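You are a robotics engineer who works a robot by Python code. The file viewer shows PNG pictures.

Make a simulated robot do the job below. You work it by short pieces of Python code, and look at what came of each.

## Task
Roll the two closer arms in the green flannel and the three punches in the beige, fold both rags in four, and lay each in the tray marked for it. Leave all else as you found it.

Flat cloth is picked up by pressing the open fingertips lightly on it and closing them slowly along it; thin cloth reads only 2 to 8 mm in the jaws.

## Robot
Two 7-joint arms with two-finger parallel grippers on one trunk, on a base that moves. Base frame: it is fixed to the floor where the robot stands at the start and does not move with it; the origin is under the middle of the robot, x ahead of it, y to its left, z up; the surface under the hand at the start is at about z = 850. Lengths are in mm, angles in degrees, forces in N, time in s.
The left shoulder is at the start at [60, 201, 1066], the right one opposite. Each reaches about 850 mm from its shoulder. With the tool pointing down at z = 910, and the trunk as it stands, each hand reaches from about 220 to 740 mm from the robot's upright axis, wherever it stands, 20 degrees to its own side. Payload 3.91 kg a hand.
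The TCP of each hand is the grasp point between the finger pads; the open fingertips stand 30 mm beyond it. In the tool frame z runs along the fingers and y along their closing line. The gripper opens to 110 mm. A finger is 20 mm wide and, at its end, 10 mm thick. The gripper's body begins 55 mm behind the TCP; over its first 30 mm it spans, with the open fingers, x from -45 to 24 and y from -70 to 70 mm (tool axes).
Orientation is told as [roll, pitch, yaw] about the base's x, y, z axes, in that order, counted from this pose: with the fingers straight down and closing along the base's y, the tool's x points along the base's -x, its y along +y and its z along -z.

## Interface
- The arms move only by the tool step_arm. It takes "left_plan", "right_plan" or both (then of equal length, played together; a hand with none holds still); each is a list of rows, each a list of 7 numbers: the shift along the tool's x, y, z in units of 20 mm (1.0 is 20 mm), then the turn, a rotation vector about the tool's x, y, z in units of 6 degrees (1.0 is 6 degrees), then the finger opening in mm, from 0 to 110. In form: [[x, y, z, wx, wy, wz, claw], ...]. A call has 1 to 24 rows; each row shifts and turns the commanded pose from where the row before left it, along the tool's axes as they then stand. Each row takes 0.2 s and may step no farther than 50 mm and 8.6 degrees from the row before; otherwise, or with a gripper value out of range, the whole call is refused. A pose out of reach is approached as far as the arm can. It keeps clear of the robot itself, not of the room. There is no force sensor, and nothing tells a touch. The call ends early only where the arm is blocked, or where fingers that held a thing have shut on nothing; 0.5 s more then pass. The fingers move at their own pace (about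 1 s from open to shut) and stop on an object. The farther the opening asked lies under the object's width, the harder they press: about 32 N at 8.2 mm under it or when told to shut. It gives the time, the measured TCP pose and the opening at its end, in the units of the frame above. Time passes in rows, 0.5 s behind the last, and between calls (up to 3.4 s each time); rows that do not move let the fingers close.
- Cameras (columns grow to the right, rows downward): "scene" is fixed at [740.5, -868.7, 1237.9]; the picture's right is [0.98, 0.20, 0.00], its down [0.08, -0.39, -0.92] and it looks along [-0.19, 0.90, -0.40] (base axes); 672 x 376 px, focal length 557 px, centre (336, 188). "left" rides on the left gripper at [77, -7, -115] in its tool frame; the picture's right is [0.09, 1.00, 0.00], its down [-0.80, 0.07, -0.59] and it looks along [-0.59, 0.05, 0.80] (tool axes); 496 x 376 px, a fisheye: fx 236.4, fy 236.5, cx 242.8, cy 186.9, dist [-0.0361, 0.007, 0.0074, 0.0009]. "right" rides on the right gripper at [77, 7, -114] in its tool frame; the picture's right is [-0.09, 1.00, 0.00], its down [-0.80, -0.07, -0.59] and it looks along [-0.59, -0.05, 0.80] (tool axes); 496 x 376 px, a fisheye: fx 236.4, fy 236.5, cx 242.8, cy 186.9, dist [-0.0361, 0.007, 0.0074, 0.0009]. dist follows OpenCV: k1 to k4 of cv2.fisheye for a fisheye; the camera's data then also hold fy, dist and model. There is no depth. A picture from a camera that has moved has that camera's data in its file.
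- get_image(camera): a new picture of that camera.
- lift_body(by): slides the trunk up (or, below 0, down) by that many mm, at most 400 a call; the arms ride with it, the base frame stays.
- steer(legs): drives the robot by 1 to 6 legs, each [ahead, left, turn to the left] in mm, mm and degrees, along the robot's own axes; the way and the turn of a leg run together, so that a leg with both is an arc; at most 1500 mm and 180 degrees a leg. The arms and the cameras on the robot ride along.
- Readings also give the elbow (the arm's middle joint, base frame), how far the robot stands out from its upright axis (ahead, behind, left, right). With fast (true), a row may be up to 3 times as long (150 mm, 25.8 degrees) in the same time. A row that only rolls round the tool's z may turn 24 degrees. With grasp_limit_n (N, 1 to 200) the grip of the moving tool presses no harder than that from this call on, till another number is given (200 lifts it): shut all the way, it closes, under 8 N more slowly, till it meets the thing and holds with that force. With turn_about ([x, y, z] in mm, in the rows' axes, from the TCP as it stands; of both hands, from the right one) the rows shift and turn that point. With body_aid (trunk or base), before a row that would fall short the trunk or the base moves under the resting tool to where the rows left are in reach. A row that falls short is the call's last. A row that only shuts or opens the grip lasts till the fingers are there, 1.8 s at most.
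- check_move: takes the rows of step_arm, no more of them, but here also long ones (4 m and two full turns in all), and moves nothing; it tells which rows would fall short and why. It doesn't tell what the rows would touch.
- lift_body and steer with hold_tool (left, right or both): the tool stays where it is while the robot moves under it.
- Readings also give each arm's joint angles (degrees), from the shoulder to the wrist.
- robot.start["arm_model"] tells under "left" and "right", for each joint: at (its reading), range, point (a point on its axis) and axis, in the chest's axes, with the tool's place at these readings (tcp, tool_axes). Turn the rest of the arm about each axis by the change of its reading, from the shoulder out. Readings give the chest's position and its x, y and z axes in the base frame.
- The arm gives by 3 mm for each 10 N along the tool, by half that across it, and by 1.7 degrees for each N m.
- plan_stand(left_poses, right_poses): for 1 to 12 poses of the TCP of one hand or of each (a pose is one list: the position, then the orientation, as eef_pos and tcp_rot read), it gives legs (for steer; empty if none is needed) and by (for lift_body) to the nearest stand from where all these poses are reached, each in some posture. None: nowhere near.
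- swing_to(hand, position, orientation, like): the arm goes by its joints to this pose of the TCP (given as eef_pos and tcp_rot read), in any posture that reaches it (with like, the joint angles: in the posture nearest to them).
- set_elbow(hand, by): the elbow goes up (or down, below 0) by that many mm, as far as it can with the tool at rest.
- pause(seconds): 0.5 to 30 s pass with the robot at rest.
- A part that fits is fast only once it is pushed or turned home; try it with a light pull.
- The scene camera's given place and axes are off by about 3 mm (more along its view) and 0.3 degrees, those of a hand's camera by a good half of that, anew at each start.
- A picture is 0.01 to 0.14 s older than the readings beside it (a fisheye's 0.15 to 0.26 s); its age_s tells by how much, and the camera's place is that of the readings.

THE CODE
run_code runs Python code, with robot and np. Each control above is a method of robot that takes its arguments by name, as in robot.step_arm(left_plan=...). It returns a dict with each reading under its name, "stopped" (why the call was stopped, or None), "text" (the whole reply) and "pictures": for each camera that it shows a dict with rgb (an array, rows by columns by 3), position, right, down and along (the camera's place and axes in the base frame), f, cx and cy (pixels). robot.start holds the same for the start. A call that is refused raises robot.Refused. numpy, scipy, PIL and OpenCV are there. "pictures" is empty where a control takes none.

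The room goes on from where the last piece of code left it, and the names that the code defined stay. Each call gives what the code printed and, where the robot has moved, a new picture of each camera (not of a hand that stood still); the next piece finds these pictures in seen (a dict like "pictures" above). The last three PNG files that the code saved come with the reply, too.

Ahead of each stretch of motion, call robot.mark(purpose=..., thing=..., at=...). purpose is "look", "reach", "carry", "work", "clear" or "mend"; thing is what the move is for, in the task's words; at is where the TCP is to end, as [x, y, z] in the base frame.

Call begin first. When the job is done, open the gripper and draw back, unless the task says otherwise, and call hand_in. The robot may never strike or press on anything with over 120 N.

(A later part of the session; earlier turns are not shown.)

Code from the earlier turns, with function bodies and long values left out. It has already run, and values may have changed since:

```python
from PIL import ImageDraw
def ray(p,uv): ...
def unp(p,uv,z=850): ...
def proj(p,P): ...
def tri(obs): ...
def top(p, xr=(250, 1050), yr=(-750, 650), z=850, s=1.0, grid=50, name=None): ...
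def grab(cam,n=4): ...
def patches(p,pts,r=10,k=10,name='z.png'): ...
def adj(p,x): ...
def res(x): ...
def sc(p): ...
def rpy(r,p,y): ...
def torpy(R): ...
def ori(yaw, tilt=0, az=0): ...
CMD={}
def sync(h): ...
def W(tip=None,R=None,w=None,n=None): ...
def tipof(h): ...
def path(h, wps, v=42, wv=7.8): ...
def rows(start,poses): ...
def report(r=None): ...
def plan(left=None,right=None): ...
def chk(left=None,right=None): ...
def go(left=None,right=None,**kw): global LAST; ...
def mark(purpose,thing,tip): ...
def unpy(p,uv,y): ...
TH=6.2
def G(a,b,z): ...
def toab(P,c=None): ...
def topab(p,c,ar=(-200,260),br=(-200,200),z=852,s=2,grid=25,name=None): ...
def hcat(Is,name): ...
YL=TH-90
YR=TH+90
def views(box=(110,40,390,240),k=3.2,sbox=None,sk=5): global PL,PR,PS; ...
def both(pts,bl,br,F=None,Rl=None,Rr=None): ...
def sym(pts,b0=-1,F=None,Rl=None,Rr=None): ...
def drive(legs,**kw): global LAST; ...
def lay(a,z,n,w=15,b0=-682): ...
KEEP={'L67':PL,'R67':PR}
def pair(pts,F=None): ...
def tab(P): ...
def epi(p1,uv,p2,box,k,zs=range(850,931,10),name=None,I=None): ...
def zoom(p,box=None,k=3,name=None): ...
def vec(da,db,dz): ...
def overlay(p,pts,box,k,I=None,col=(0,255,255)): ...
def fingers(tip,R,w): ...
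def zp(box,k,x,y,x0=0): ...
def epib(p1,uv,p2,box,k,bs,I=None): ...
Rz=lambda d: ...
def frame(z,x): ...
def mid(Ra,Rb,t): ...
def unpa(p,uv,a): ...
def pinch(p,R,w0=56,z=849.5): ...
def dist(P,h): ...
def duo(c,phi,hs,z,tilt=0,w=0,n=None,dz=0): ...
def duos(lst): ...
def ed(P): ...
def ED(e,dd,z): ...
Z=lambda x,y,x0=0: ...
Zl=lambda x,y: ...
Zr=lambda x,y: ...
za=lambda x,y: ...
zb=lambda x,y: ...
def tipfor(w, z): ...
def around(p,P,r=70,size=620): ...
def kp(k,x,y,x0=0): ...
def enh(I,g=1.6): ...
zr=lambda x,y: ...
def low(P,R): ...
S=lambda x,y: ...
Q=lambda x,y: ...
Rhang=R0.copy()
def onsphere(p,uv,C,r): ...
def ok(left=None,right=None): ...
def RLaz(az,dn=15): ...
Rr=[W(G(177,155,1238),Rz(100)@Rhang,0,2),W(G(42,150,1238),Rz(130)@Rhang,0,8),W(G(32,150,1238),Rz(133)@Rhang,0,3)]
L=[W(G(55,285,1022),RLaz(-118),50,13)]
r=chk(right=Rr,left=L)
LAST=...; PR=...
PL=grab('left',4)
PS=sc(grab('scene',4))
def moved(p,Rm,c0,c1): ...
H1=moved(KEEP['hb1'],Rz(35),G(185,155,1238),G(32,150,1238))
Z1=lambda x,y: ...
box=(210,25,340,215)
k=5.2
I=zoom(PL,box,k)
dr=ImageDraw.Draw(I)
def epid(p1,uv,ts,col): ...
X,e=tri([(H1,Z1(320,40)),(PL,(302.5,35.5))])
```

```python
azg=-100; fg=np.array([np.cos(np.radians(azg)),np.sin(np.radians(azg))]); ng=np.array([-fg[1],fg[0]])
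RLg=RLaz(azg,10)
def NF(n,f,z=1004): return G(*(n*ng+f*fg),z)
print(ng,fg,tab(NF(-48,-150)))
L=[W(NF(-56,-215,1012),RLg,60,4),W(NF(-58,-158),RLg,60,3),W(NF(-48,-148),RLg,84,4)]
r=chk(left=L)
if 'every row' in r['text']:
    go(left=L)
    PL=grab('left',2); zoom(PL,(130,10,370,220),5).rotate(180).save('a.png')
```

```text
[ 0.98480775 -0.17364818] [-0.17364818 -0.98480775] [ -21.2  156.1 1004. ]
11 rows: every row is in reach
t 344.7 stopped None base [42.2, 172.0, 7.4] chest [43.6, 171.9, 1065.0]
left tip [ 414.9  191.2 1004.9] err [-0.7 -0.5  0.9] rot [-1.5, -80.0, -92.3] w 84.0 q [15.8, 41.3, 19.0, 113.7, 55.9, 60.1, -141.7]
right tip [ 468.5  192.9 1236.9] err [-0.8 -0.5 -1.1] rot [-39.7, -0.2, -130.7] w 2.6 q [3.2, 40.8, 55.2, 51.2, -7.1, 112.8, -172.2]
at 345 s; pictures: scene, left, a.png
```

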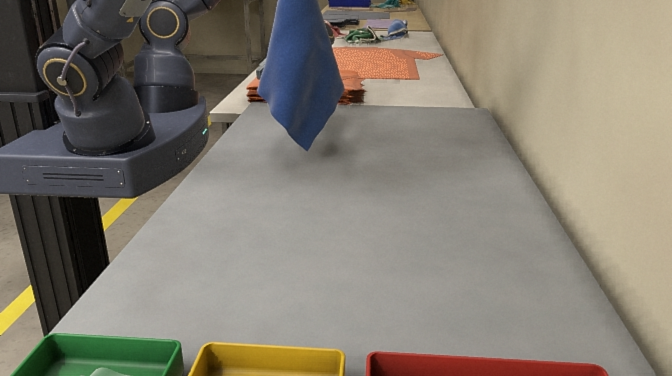

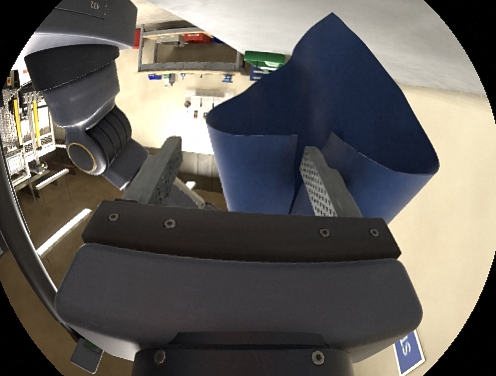

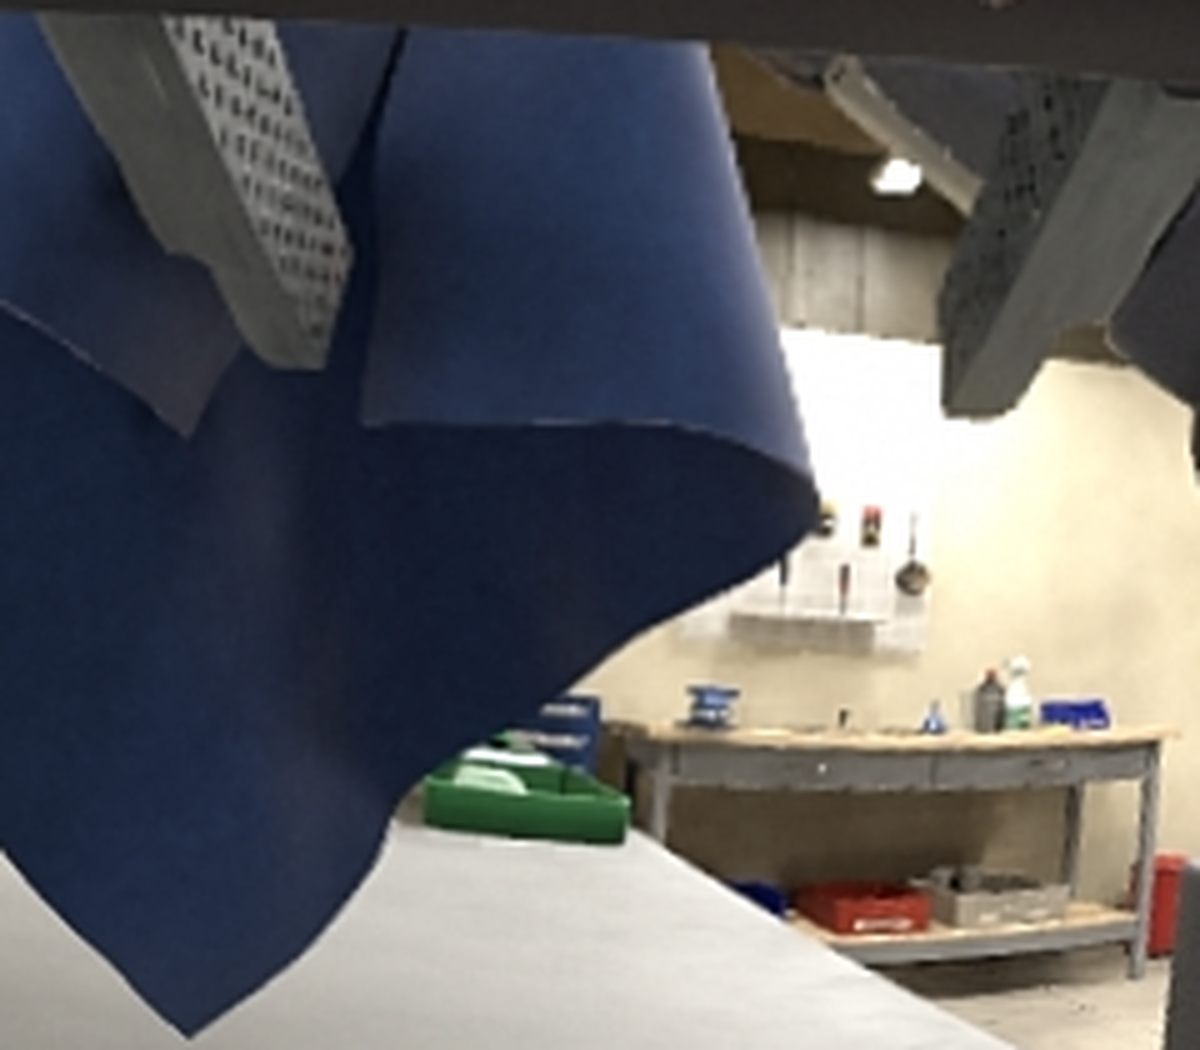

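```python
PL=grab('left',4); KEEP['hb3']=PL
def Zrot(x,y,box=(130,10,370,220),k=5): 
    Wd,Hd=(box[2]-box[0])*k,(box[3]-box[1])*k; return zp(box,k,Wd-1-x,Hd-1-y)
def nf(P): q=toab(P); return np.array([q@ng,q@fg,P[2]]).round(0)
for x,y in[(362,426),(500,424),(640,422),(740,442),(812,480),(818,520),(188,436)]:
    print((x,y),[nf(unp(PL,Zrot(x,y),z)) for z in(988,992,996)])
X,e=tri([(H1,Z1(348,420)),(PL,Zrot(362,426))]); print(nf(X),e)
zoom(PL,(130,10,370,220),5).rotate(180).save('a.png')
```

```text
(362, 426) [array([ -11., -142.,  988.]), array([  -6., -124.,  992.]), array([  -1., -105.,  996.])]
(500, 424) [array([ -33., -153.,  988.]), array([ -30., -136.,  992.]), array([ -27., -119.,  996.])]
(640, 422) [array([ -51., -162.,  988.]), array([ -51., -145.,  992.]), array([ -50., -129.,  996.])]
(740, 442) [array([ -64., -155.,  988.]), array([ -65., -138.,  992.]), array([ -66., -121.,  996.])]
(812, 480) [array([ -76., -133.,  988.]), array([ -78., -114.,  992.]), array([-81., -94., 996.])]
(818, 520) [array([-82., -98., 988.]), array([-84., -75., 992.]), array([-87., -51., 996.])]
(188, 436) [array([  28., -114.,  988.]), array([ 37., -92., 992.]), array([ 47., -70., 996.])]
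[  -7. -129.  992.] [array([-0.2, -0.6]), array([0.2, 1.1])]
at 345 s; pictures: a.png
```

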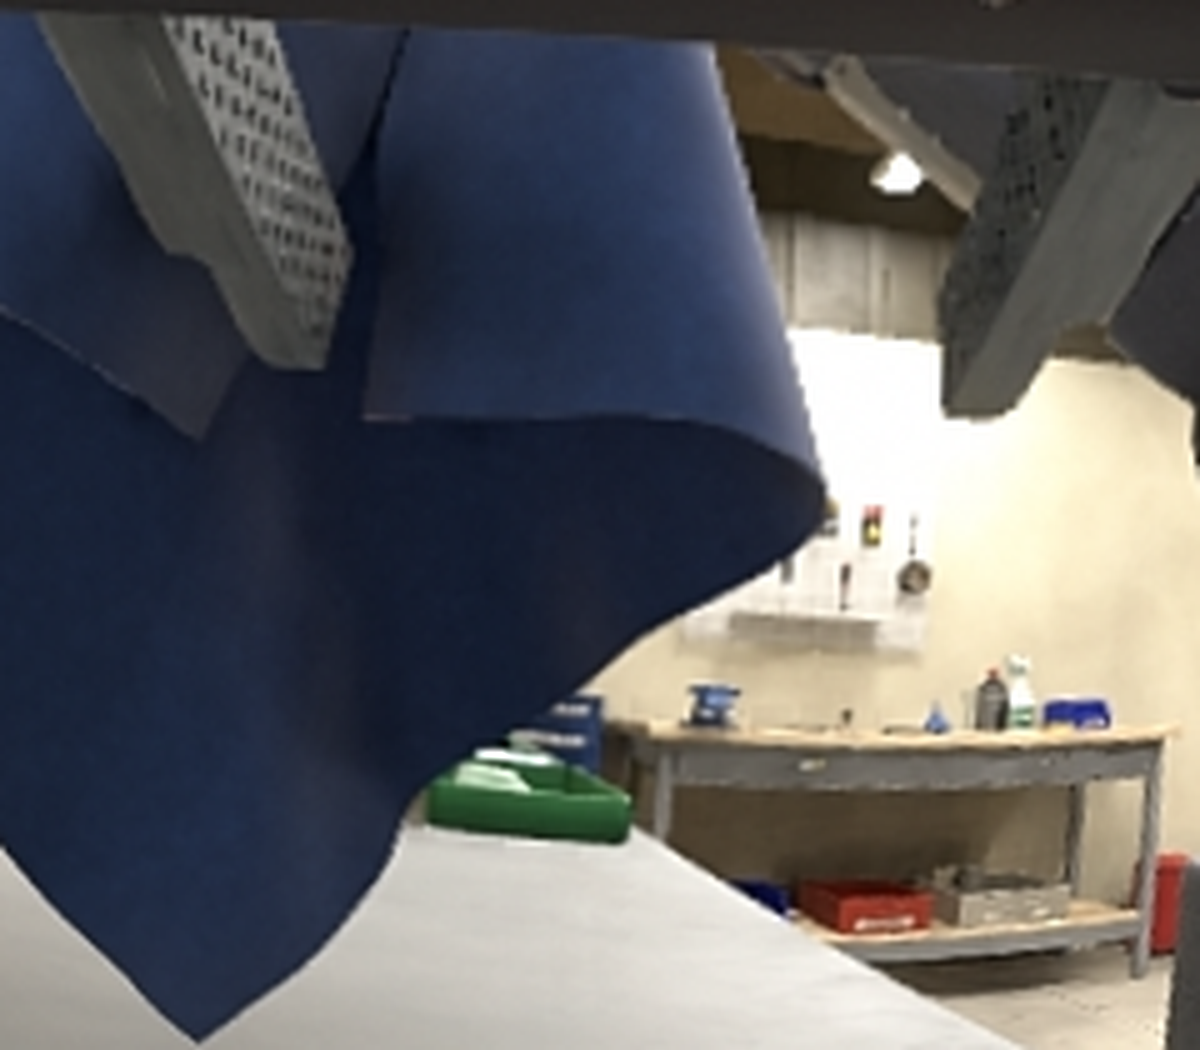

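```python
azg=-112; fg=np.array([np.cos(np.radians(azg)),np.sin(np.radians(azg))]); ng=np.array([-fg[1],fg[0]]); RLg=RLaz(azg,10)
L=[W(NF(-68,-132),RLg,86,3),W(NF(-68,-98),RLg,86,3),W(NF(-68,-98),RLg,70,2),W(NF(-70,-116),RLg,26,6)]
go(left=L)
PL=grab('left',2); zoom(PL,(130,10,370,220),5).rotate(180).save('a.png')
```

```text
t 349.7 stopped None base [42.2, 172.0, 7.4] chest [43.7, 171.9, 1065.0]
left tip [ 417.5  171.8 1004.6] err [-0.5  0.2  0.6] rot [-0.7, -80.0, -105.1] w 25.0 q [10.3, 47.3, 19.1, 103.3, 46.5, 67.5, -134.2]
right tip [ 468.6  192.9 1236.9] err [-0.7 -0.5 -1.1] rot [-39.7, -0.2, -130.7] w 2.6 q [3.2, 40.8, 55.2, 51.3, -7.1, 112.7, -172.2]
at 350 s; pictures: scene, left, a.png
```

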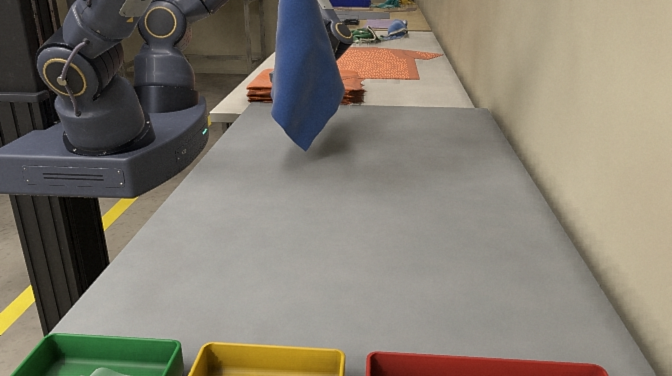

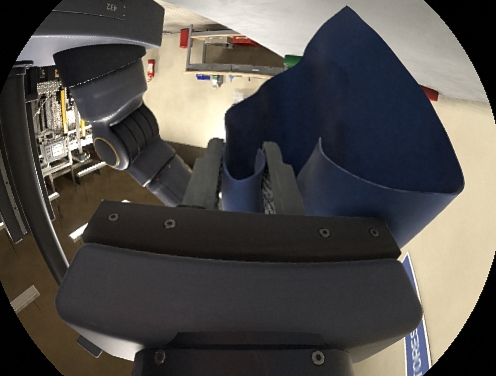

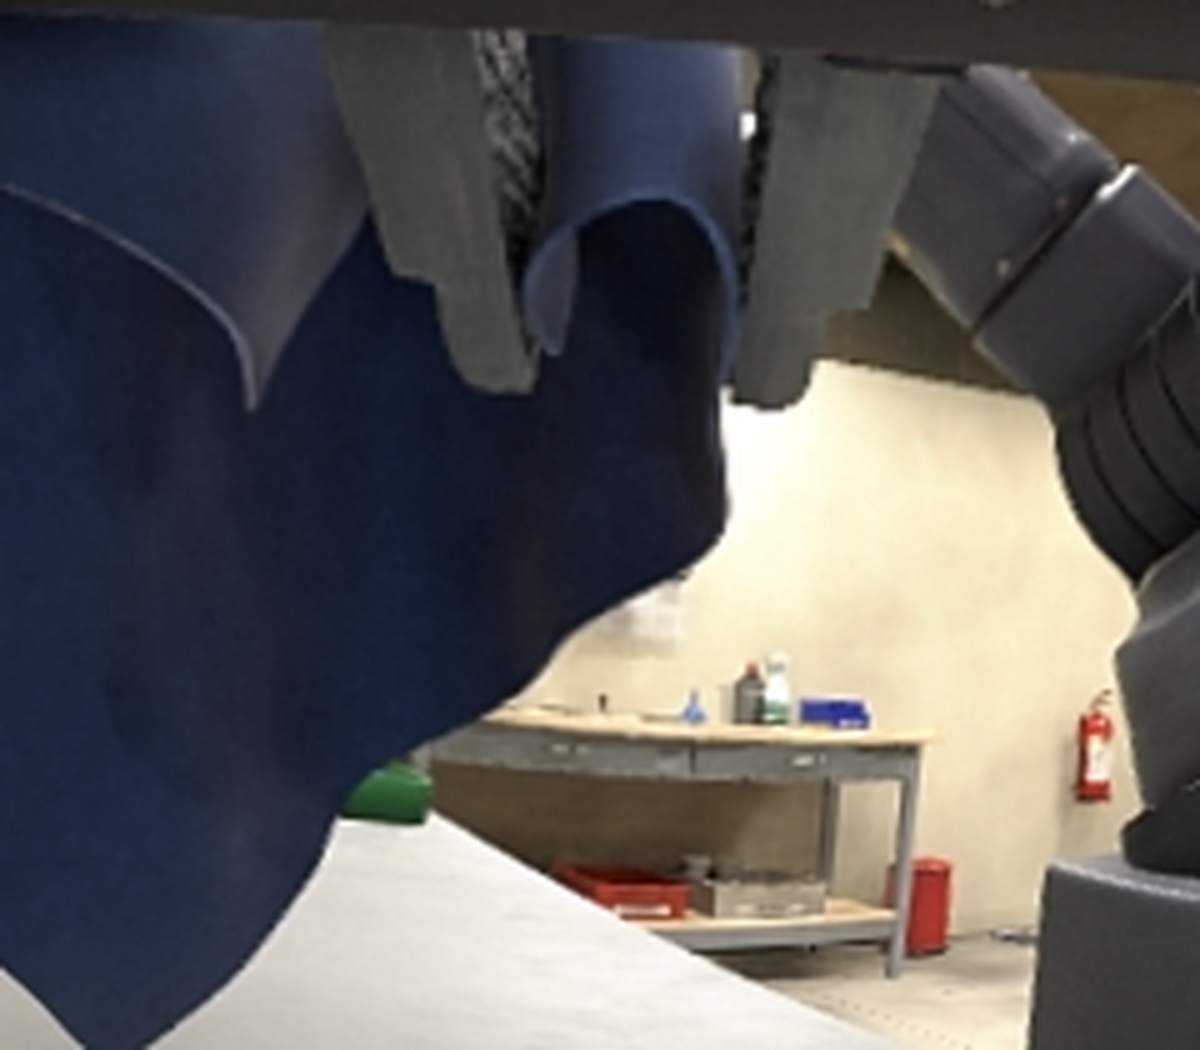

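```python
L=[W(NF(-74,-120),RLg,32,2),W(NF(-78,-146,1005),RLg,32,5)]
go(left=L)
PL=grab('left',2); zoom(PL,(130,10,370,220),5).rotate(180).save('a.png')
```

```text
t 351.9 stopped None base [42.2, 172.0, 7.4] chest [43.7, 172.0, 1065.0]
left tip [ 418.2  202.9 1005.2] err [-0.2  0.3  0.2] rot [-1.1, -80.0, -104.8] w 32.0 q [13.5, 45.8, 18.1, 102.5, 44.1, 71.6, -134.0]
right tip [ 468.5  193.  1236.9] err [-0.8 -0.4 -1.1] rot [-39.7, -0.2, -130.7] w 2.6 q [3.2, 40.8, 55.2, 51.3, -7.1, 112.7, -172.2]
at 352 s; pictures: scene, left, a.png
```

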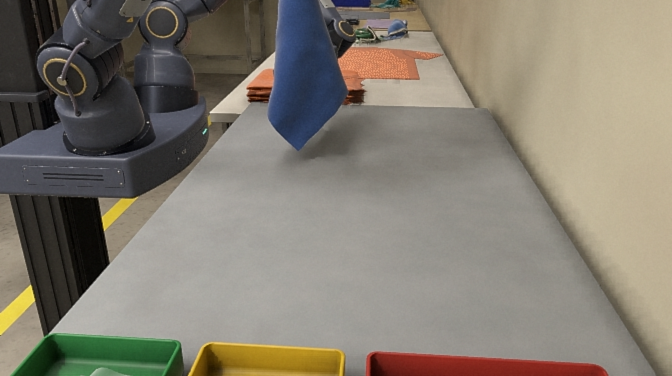

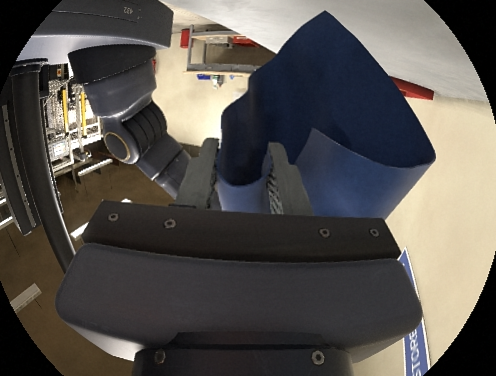

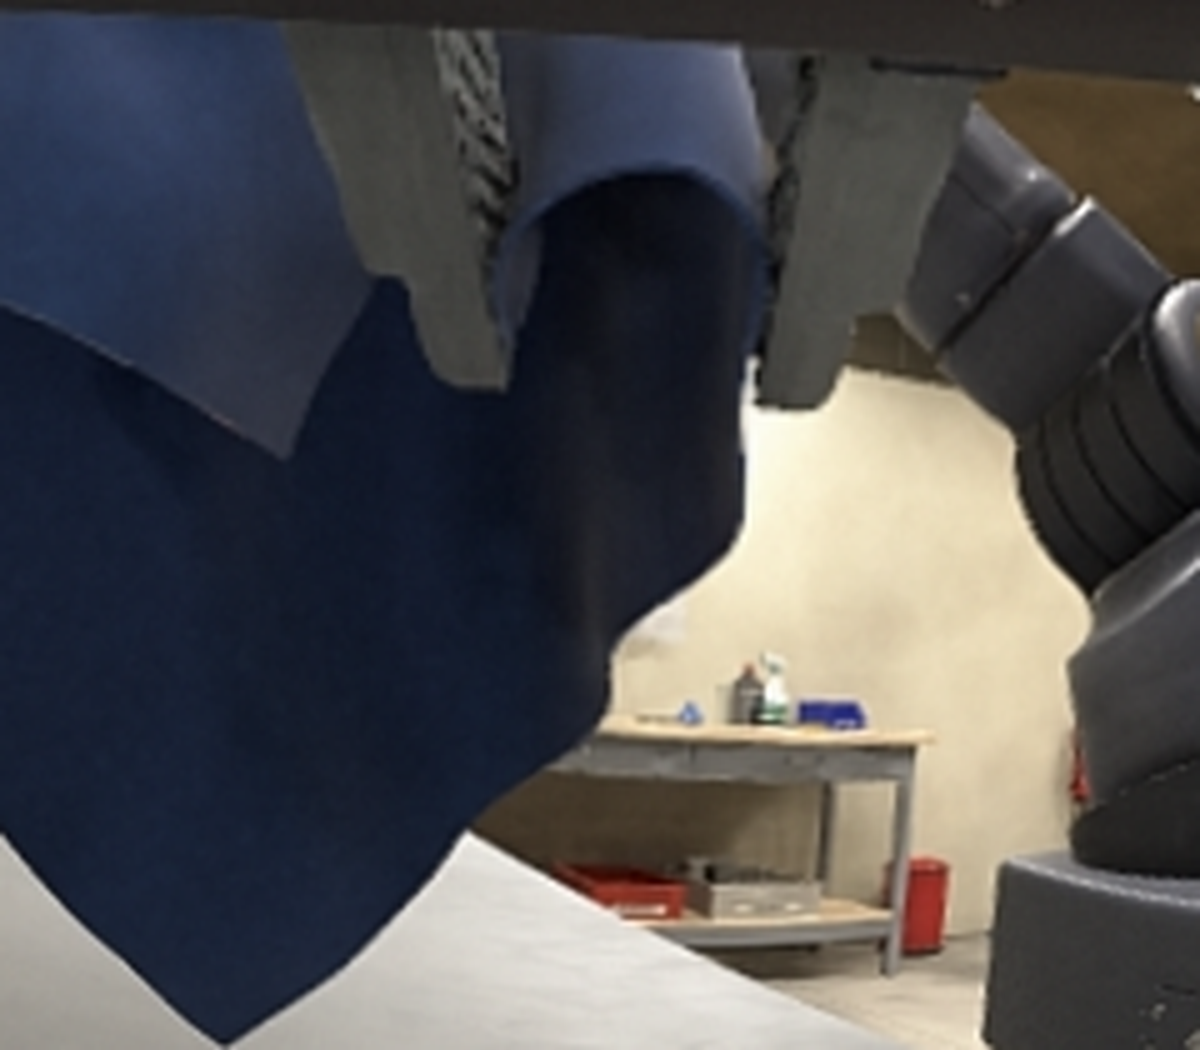

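```python
L=[W(NF(-86,-152,1005),RLg,48,2),W(NF(-90,-186,1007),RLg,48,6)]
go(left=L)
PL=grab('left',2); zoom(PL,(130,10,370,220),5).rotate(180).save('a.png')
```

```text
t 354.7 stopped None base [42.2, 172.0, 7.4] chest [43.7, 172.0, 1065.5]
left tip [ 417.4  244.5 1007.1] err [-0.4  0.1  0.1] rot [-1.7, -80.1, -104.2] w 48.0 q [16.8, 43.7, 15.4, 101.2, 41.7, 77.6, -134.6]
right tip [ 468.5  193.1 1236.9] err [-0.8 -0.3 -1.1] rot [-39.7, -0.2, -130.7] w 2.6 q [3.2, 40.8, 55.2, 51.4, -7.1, 112.7, -172.2]
at 355 s; pictures: scene, left, a.png
```

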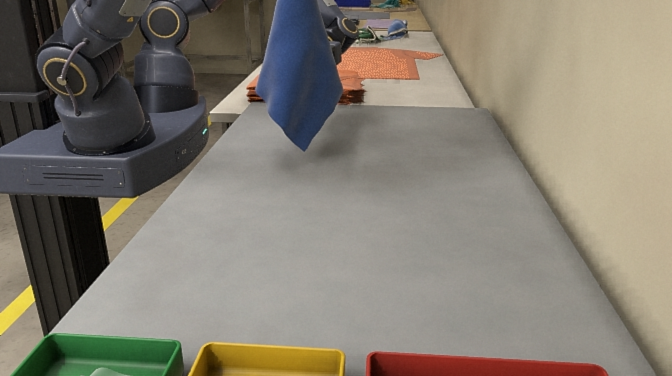

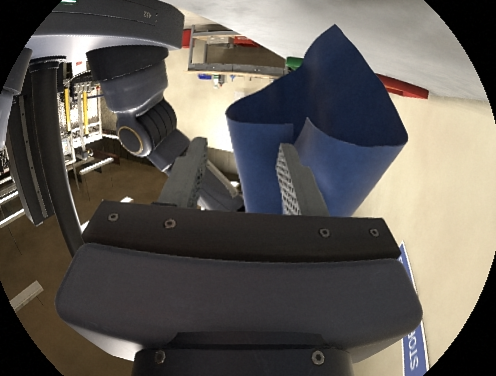

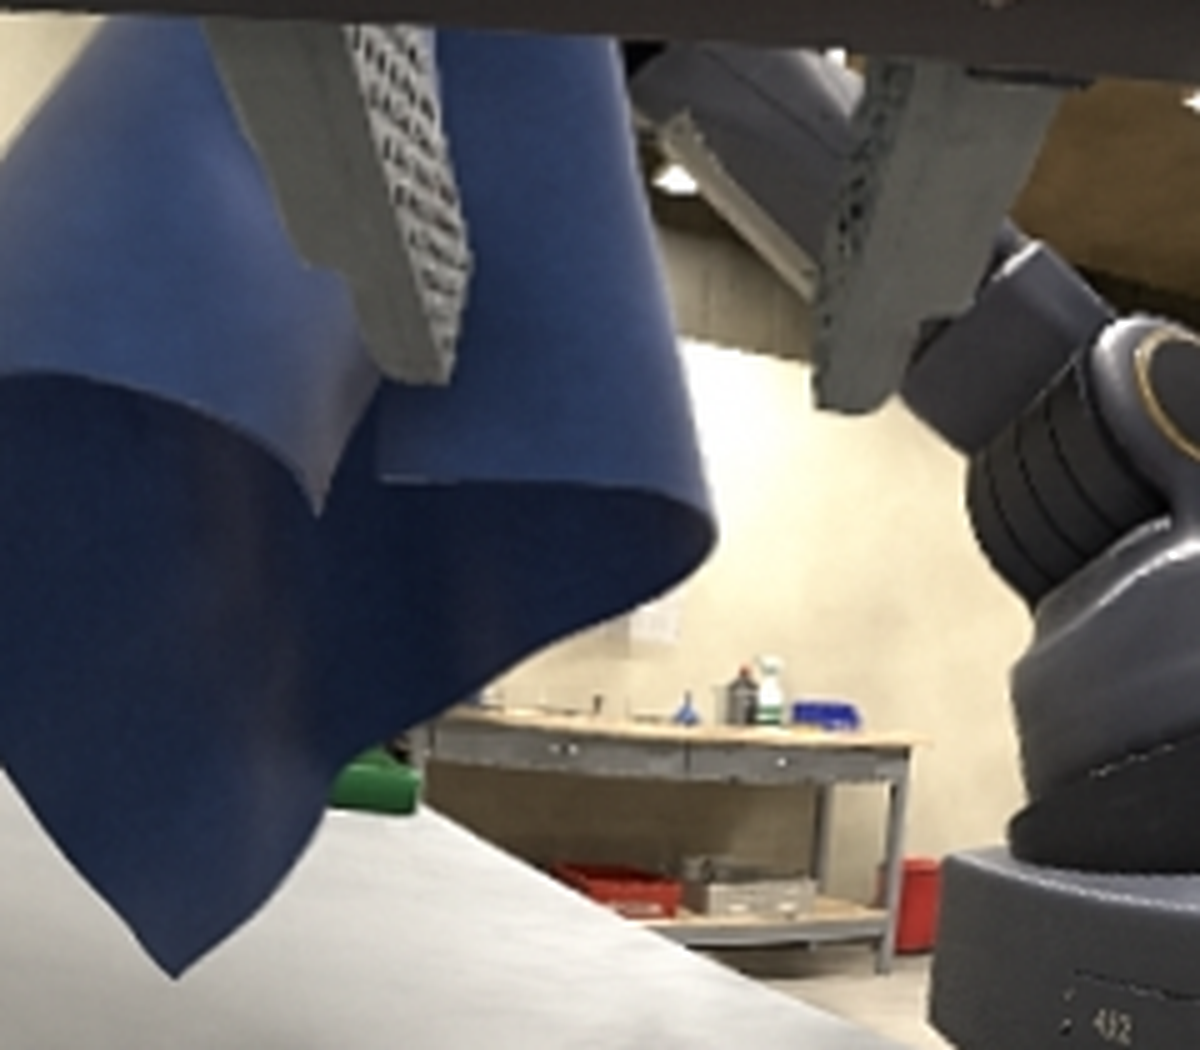

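```python
PL=grab('left',3); zoom(PL,(130,10,370,220),5).rotate(180).save('a.png')
print(LAST['time'])
for x,y in[(380,480),(500,480),(620,487),(700,512),(718,535),(320,517)]:
    print((x,y),[nf(unp(PL,Zrot(x,y),z)) for z in(988,992)])
```

```text
354.7
(380, 480) [array([ -51., -157.,  988.]), array([ -45., -133.,  992.])]
(500, 480) [array([ -72., -170.,  988.]), array([ -69., -148.,  992.])]
(620, 487) [array([ -90., -173.,  988.]), array([ -89., -152.,  992.])]
(700, 512) [array([-102., -158.,  988.]), array([-102., -134.,  992.])]
(718, 535) [array([-106., -135.,  988.]), array([-107., -109.,  992.])]
(320, 517) [array([-24., -99., 988.]), array([-15., -68., 992.])]
at 358 s; pictures: a.png
```

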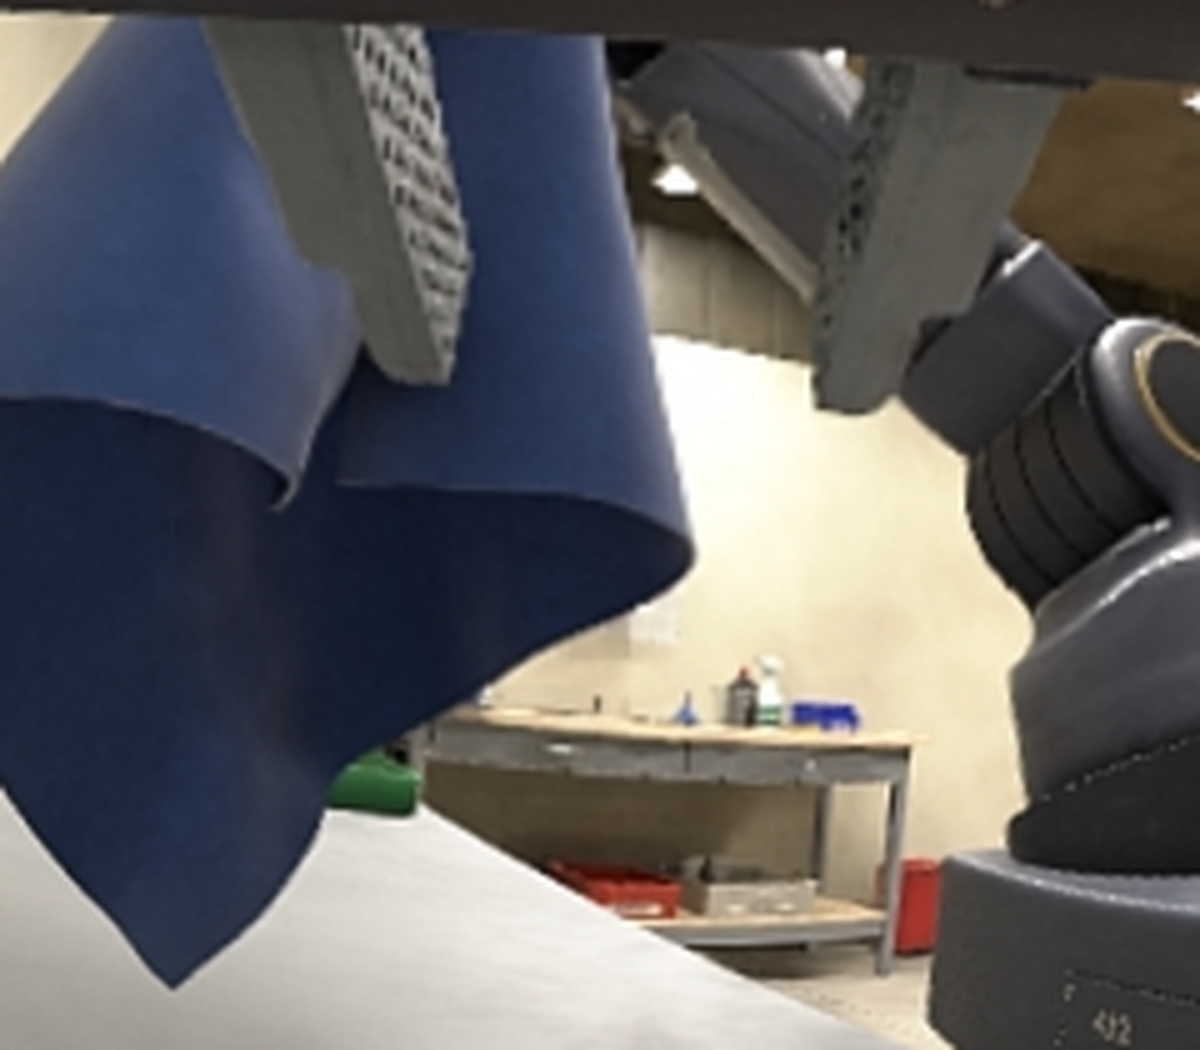

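```python
L=[W(NF(-78,-150,1005),RLg,72,3),W(NF(-76,-110,1005),RLg,76,4),W(NF(-72,-110,1005),RLg,40,3),W(NF(-70,-110,1005),RLg,0,4),W(None,None,0,1)]
mark('mend','blue rag: second corner, after it slipped out',NF(-70,-110,1005))
go(left=L)
PL=grab('left',2); zoom(PL,(130,10,370,220),5).rotate(180).save('a.png')
```

```text
t 371.6 stopped None base [42.2, 172.0, 7.4] chest [43.8, 171.9, 1065.5]
left tip [ 415.8  166.3 1005. ] err [-0.5  0.5  0. ] rot [-1.8, -80.1, -104.2] w 2.8 q [10.0, 47.6, 19.7, 103.4, 46.7, 66.8, -133.9]
right tip [ 468.6  192.9 1236.9] err [-0.7 -0.5 -1.1] rot [-39.7, -0.2, -130.7] w 2.6 q [3.2, 40.8, 55.2, 51.4, -7.1, 112.7, -172.2]
at 372 s; pictures: scene, left, a.png
```

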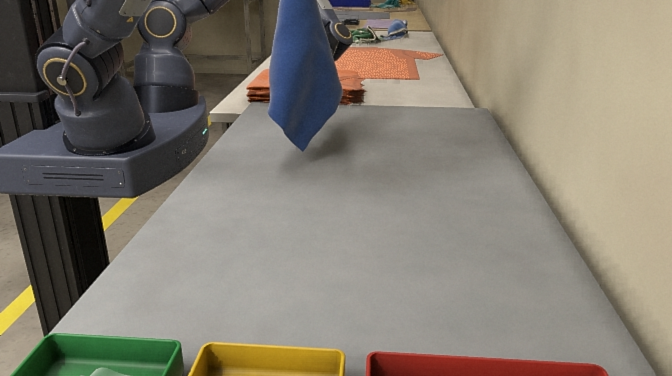

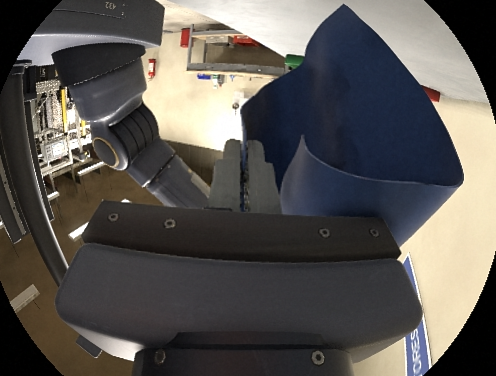

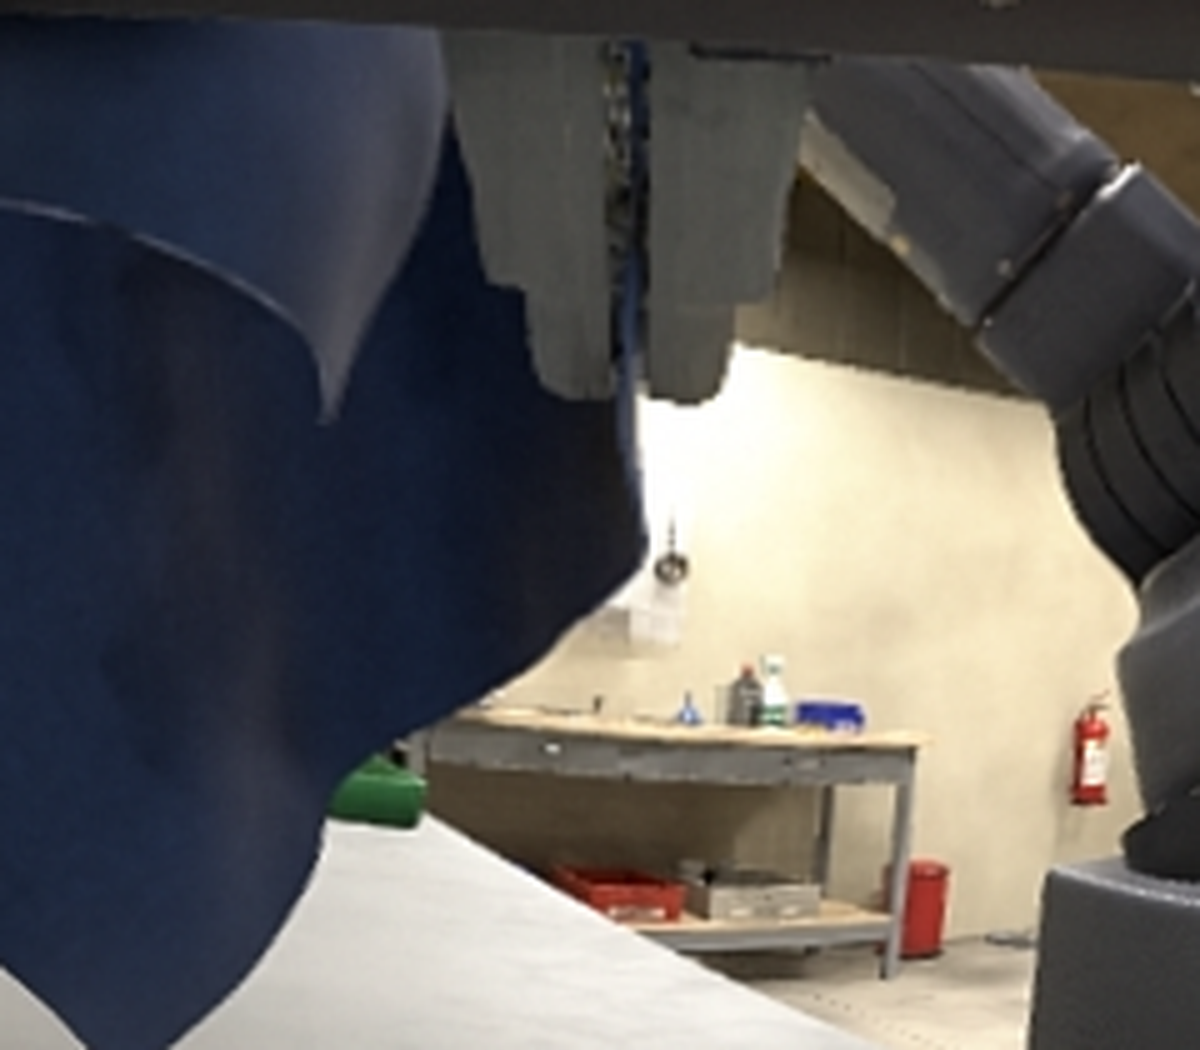

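```python
RLe=ori(YL,15,TH); Rl0=CMD['left'][1]
L=[W(G(-30,205,1035),mid(Rl0,RLe,.3),0,6),W(G(-35,268,1105),mid(Rl0,RLe,.7),0,6),W(G(-40,298,1155),RLe,0,7)]
Rr=[W(G(15,128,1232),ori(YR+90,36,TH+90),0,6),W(G(-18,85,1200),ori(YR+46,28,TH+46),0,6),W(G(-40,54,1155),ori(YR,15,TH),0,7)]
r=chk(left=L,right=Rr)
if 'every row' in r['text']:
    mark('work','blue rag: spread it',G(-40,298,1155))
    go(left=L,right=Rr)
    LAST=robot.pause(seconds=1)
    views(box=(110,20,390,240),k=3.2,sbox=(200,0,400,180),sk=5)
```

```text
19 rows: every row is in reach
t 377.7 stopped None base [42.2, 172.0, 7.4] chest [42.2, 171.7, 1065.1]
left tip [ 381.3  333.4 1155.6] err [-0.4  0.5  0.6] rot [14.8, -0.3, -83.8] w 2.8 q [-15.6, -0.6, 22.4, 103.0, -24.6, 78.4, -50.6]
right tip [ 407.6   90.8 1153.7] err [-0.5  0.6 -1.3] rot [-15.2, 0.4, 96.2] w 2.6 q [48.1, -12.3, 75.3, 104.5, -13.7, 74.4, -61.0]
at 379 s; pictures: scene, right, left, a.png, b.png
```

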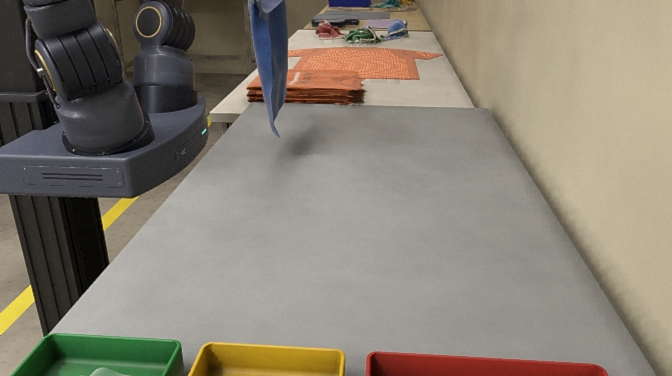

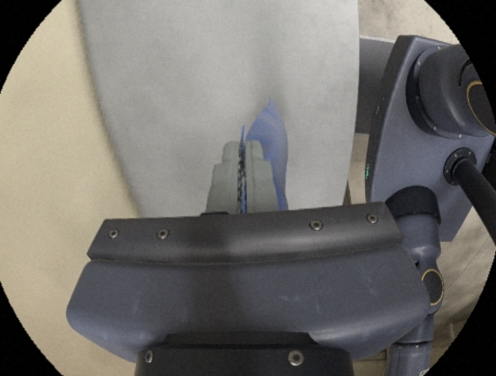

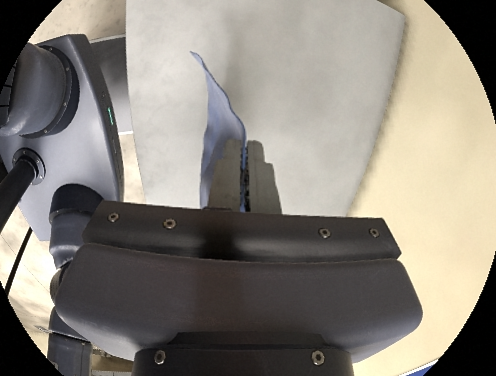

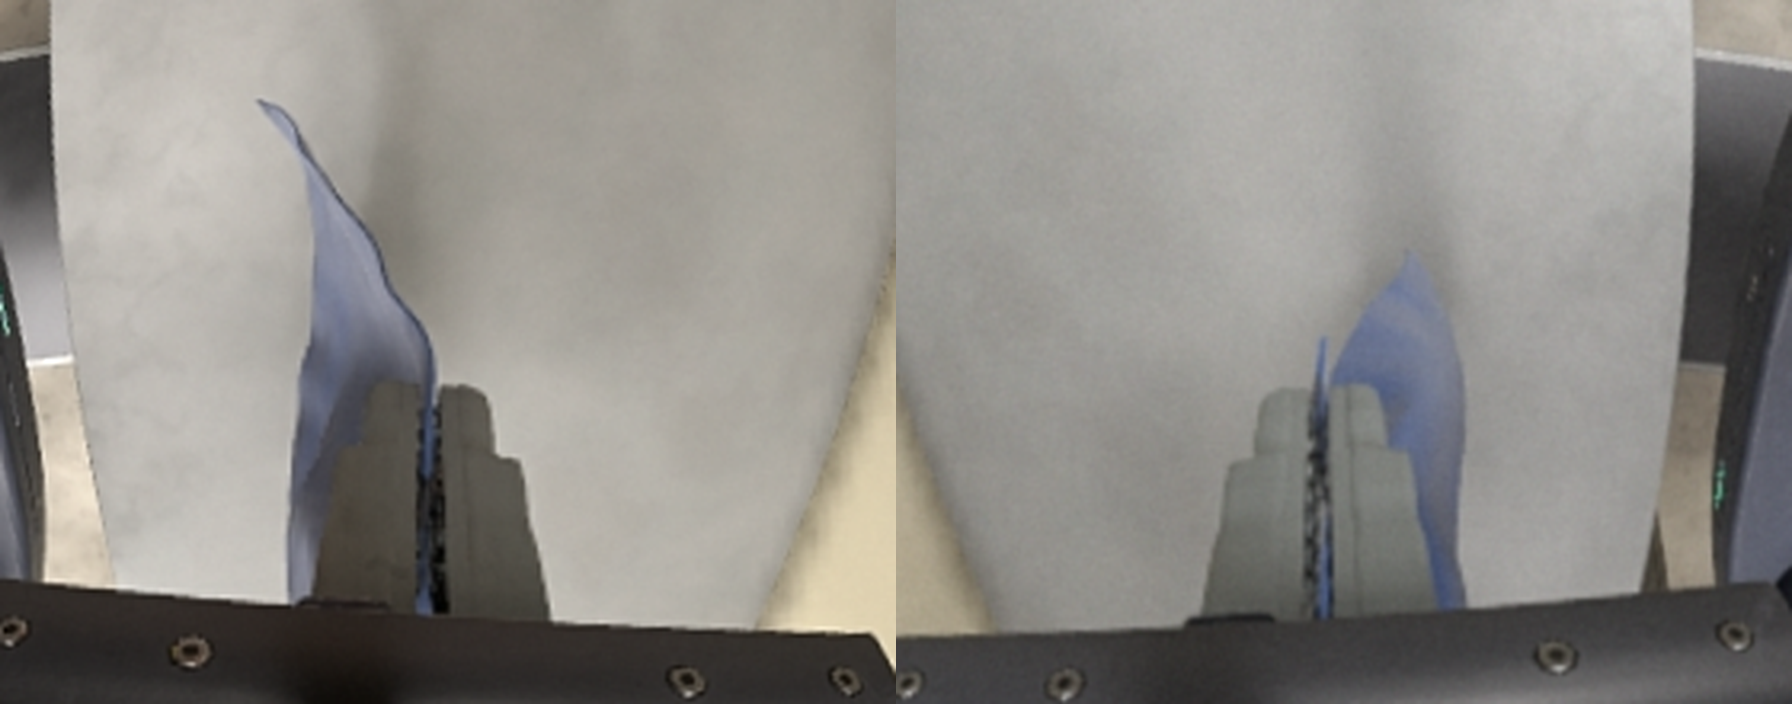

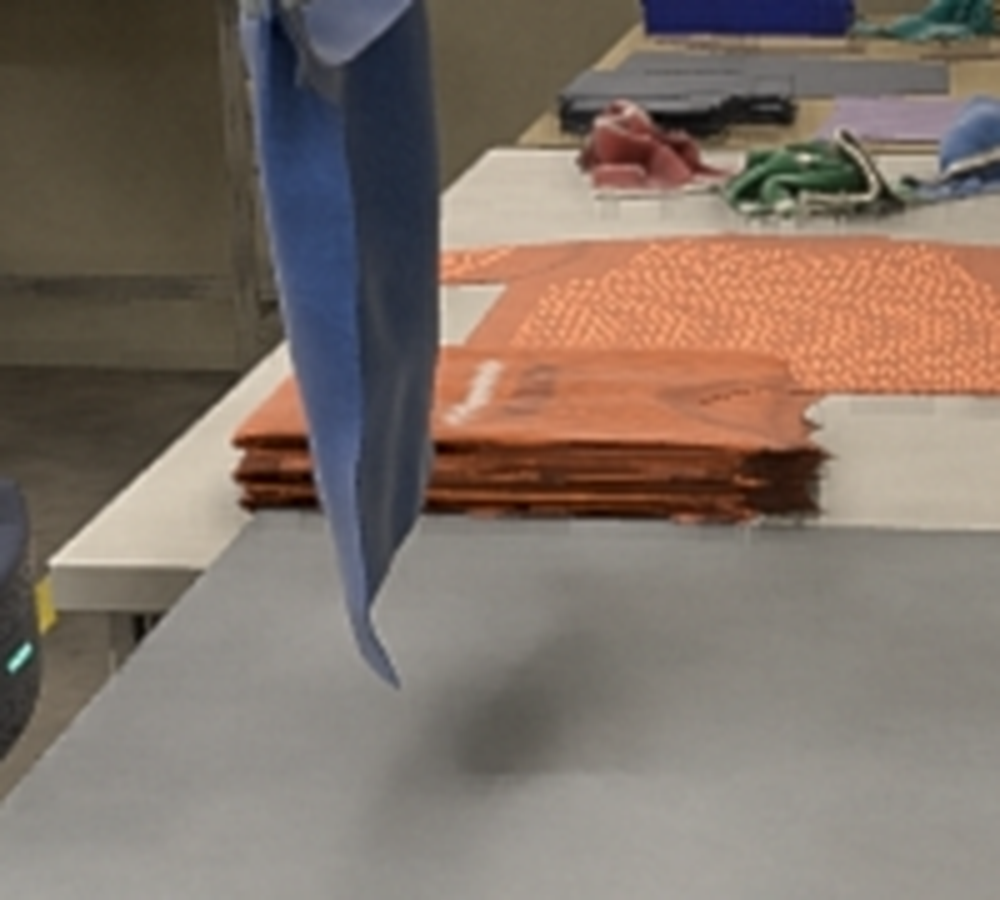

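```python
Z=lambda x,y,x0=0:zp((110,20),3.2,x,y,x0); S=lambda x,y:zp((200,0),5,x,y)
X,e=tri([(PS,S(400,688)),(PR,Z(1408,250,896))]); print('right bottom',tab(X),e)
print([tuple(tab(unp(PL,Z(258,100),z))) for z in(910,930,950)])
I=epi(PL,Z(258,100),PS,(230,40,320,150),9,zs=range(890,971,10)); I.save('a.png')
```

```text
right bottom [-15.8  83.2 900.5] [array([-0.1,  0. ]), array([-0.1,  0. ])]
[(np.float64(-65.1), np.float64(350.3), np.float64(910.0)), (np.float64(-66.1), np.float64(351.6), np.float64(930.0)), (np.float64(-67.1), np.float64(353.0), np.float64(950.0))]
at 379 s; pictures: a.png
```

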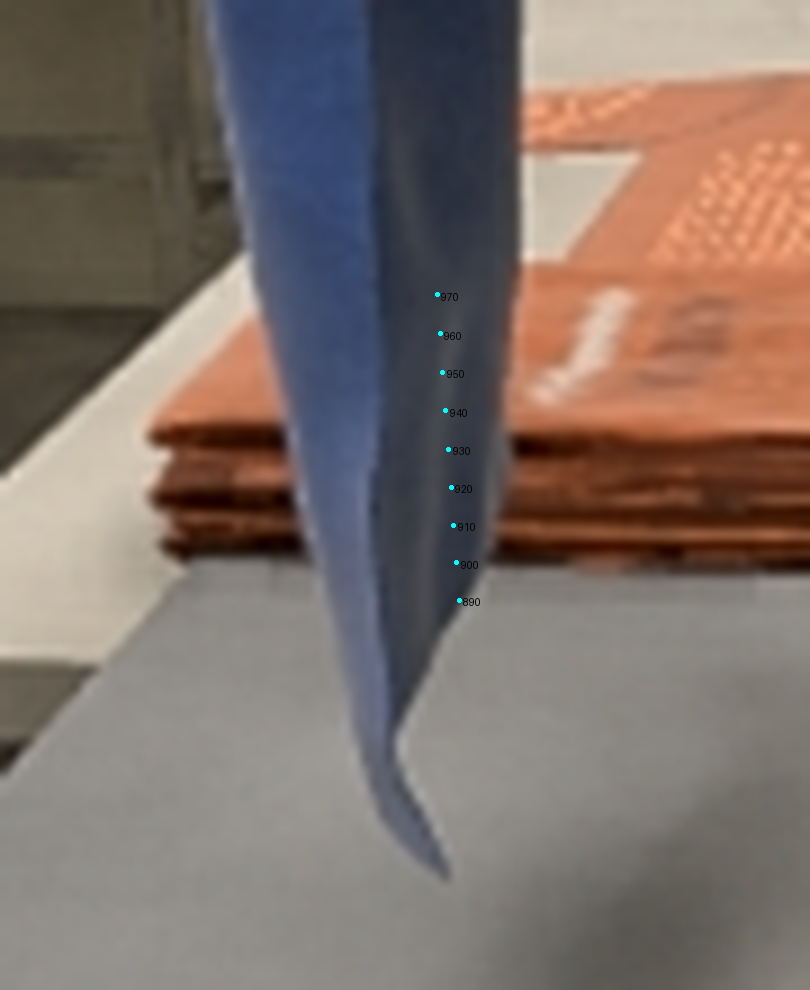

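```python
bl,br=283,37
Rr=[W(G(-72,br+8,1128),ori(YR,12,TH),0,4),W(G(-45,br+4,1106),None,0,2),W(G(5,br,1093),None,0,2),W(G(120,br,988),ori(YR,8,TH),0,5),W(G(213,br,897),None,0,4),W(G(264,br,863),ori(YR,5,TH),0,4)]
L=[W(G(-72,bl+8,1081),ori(YL,12,TH),0,4),W(G(-45,bl+4,1059),None,0,2),W(G(5,bl,1046),None,0,2),W(G(115,bl,942),ori(YL,8,TH),0,5),W(G(180,bl,880),None,0,4),W(G(215,bl,857),ori(YL,0,TH),0,4)]
r=chk(left=L,right=Rr)
if 'every row' in r['text']:
    mark('work','blue rag: lay it flat',G(264,br,863))
    go(left=L,right=Rr)
    views(box=(60,40,440,240),k=2.5,sbox=(280,100,500,200),sk=7)
```

```text
21 rows: every row is in reach
t 383.4 stopped None base [42.2, 172.0, 7.4] chest [44.1, 171.6, 1065.6]
left tip [637.2 345.2 858.4] err [ 0.3 -0.3  1.4] rot [0.1, -0.2, -83.7] w 2.8 q [-4.7, 62.4, 13.3, 60.9, -34.7, 65.9, -62.9]
right tip [712.1 105.  862.9] err [-0.1 -1.2 -0.1] rot [-5.1, 0.0, 96.4] w 2.6 q [12.9, 69.5, 46.0, 55.2, -66.7, 75.6, -57.8]
at 384 s; pictures: scene, right, left, a.png, b.png
```

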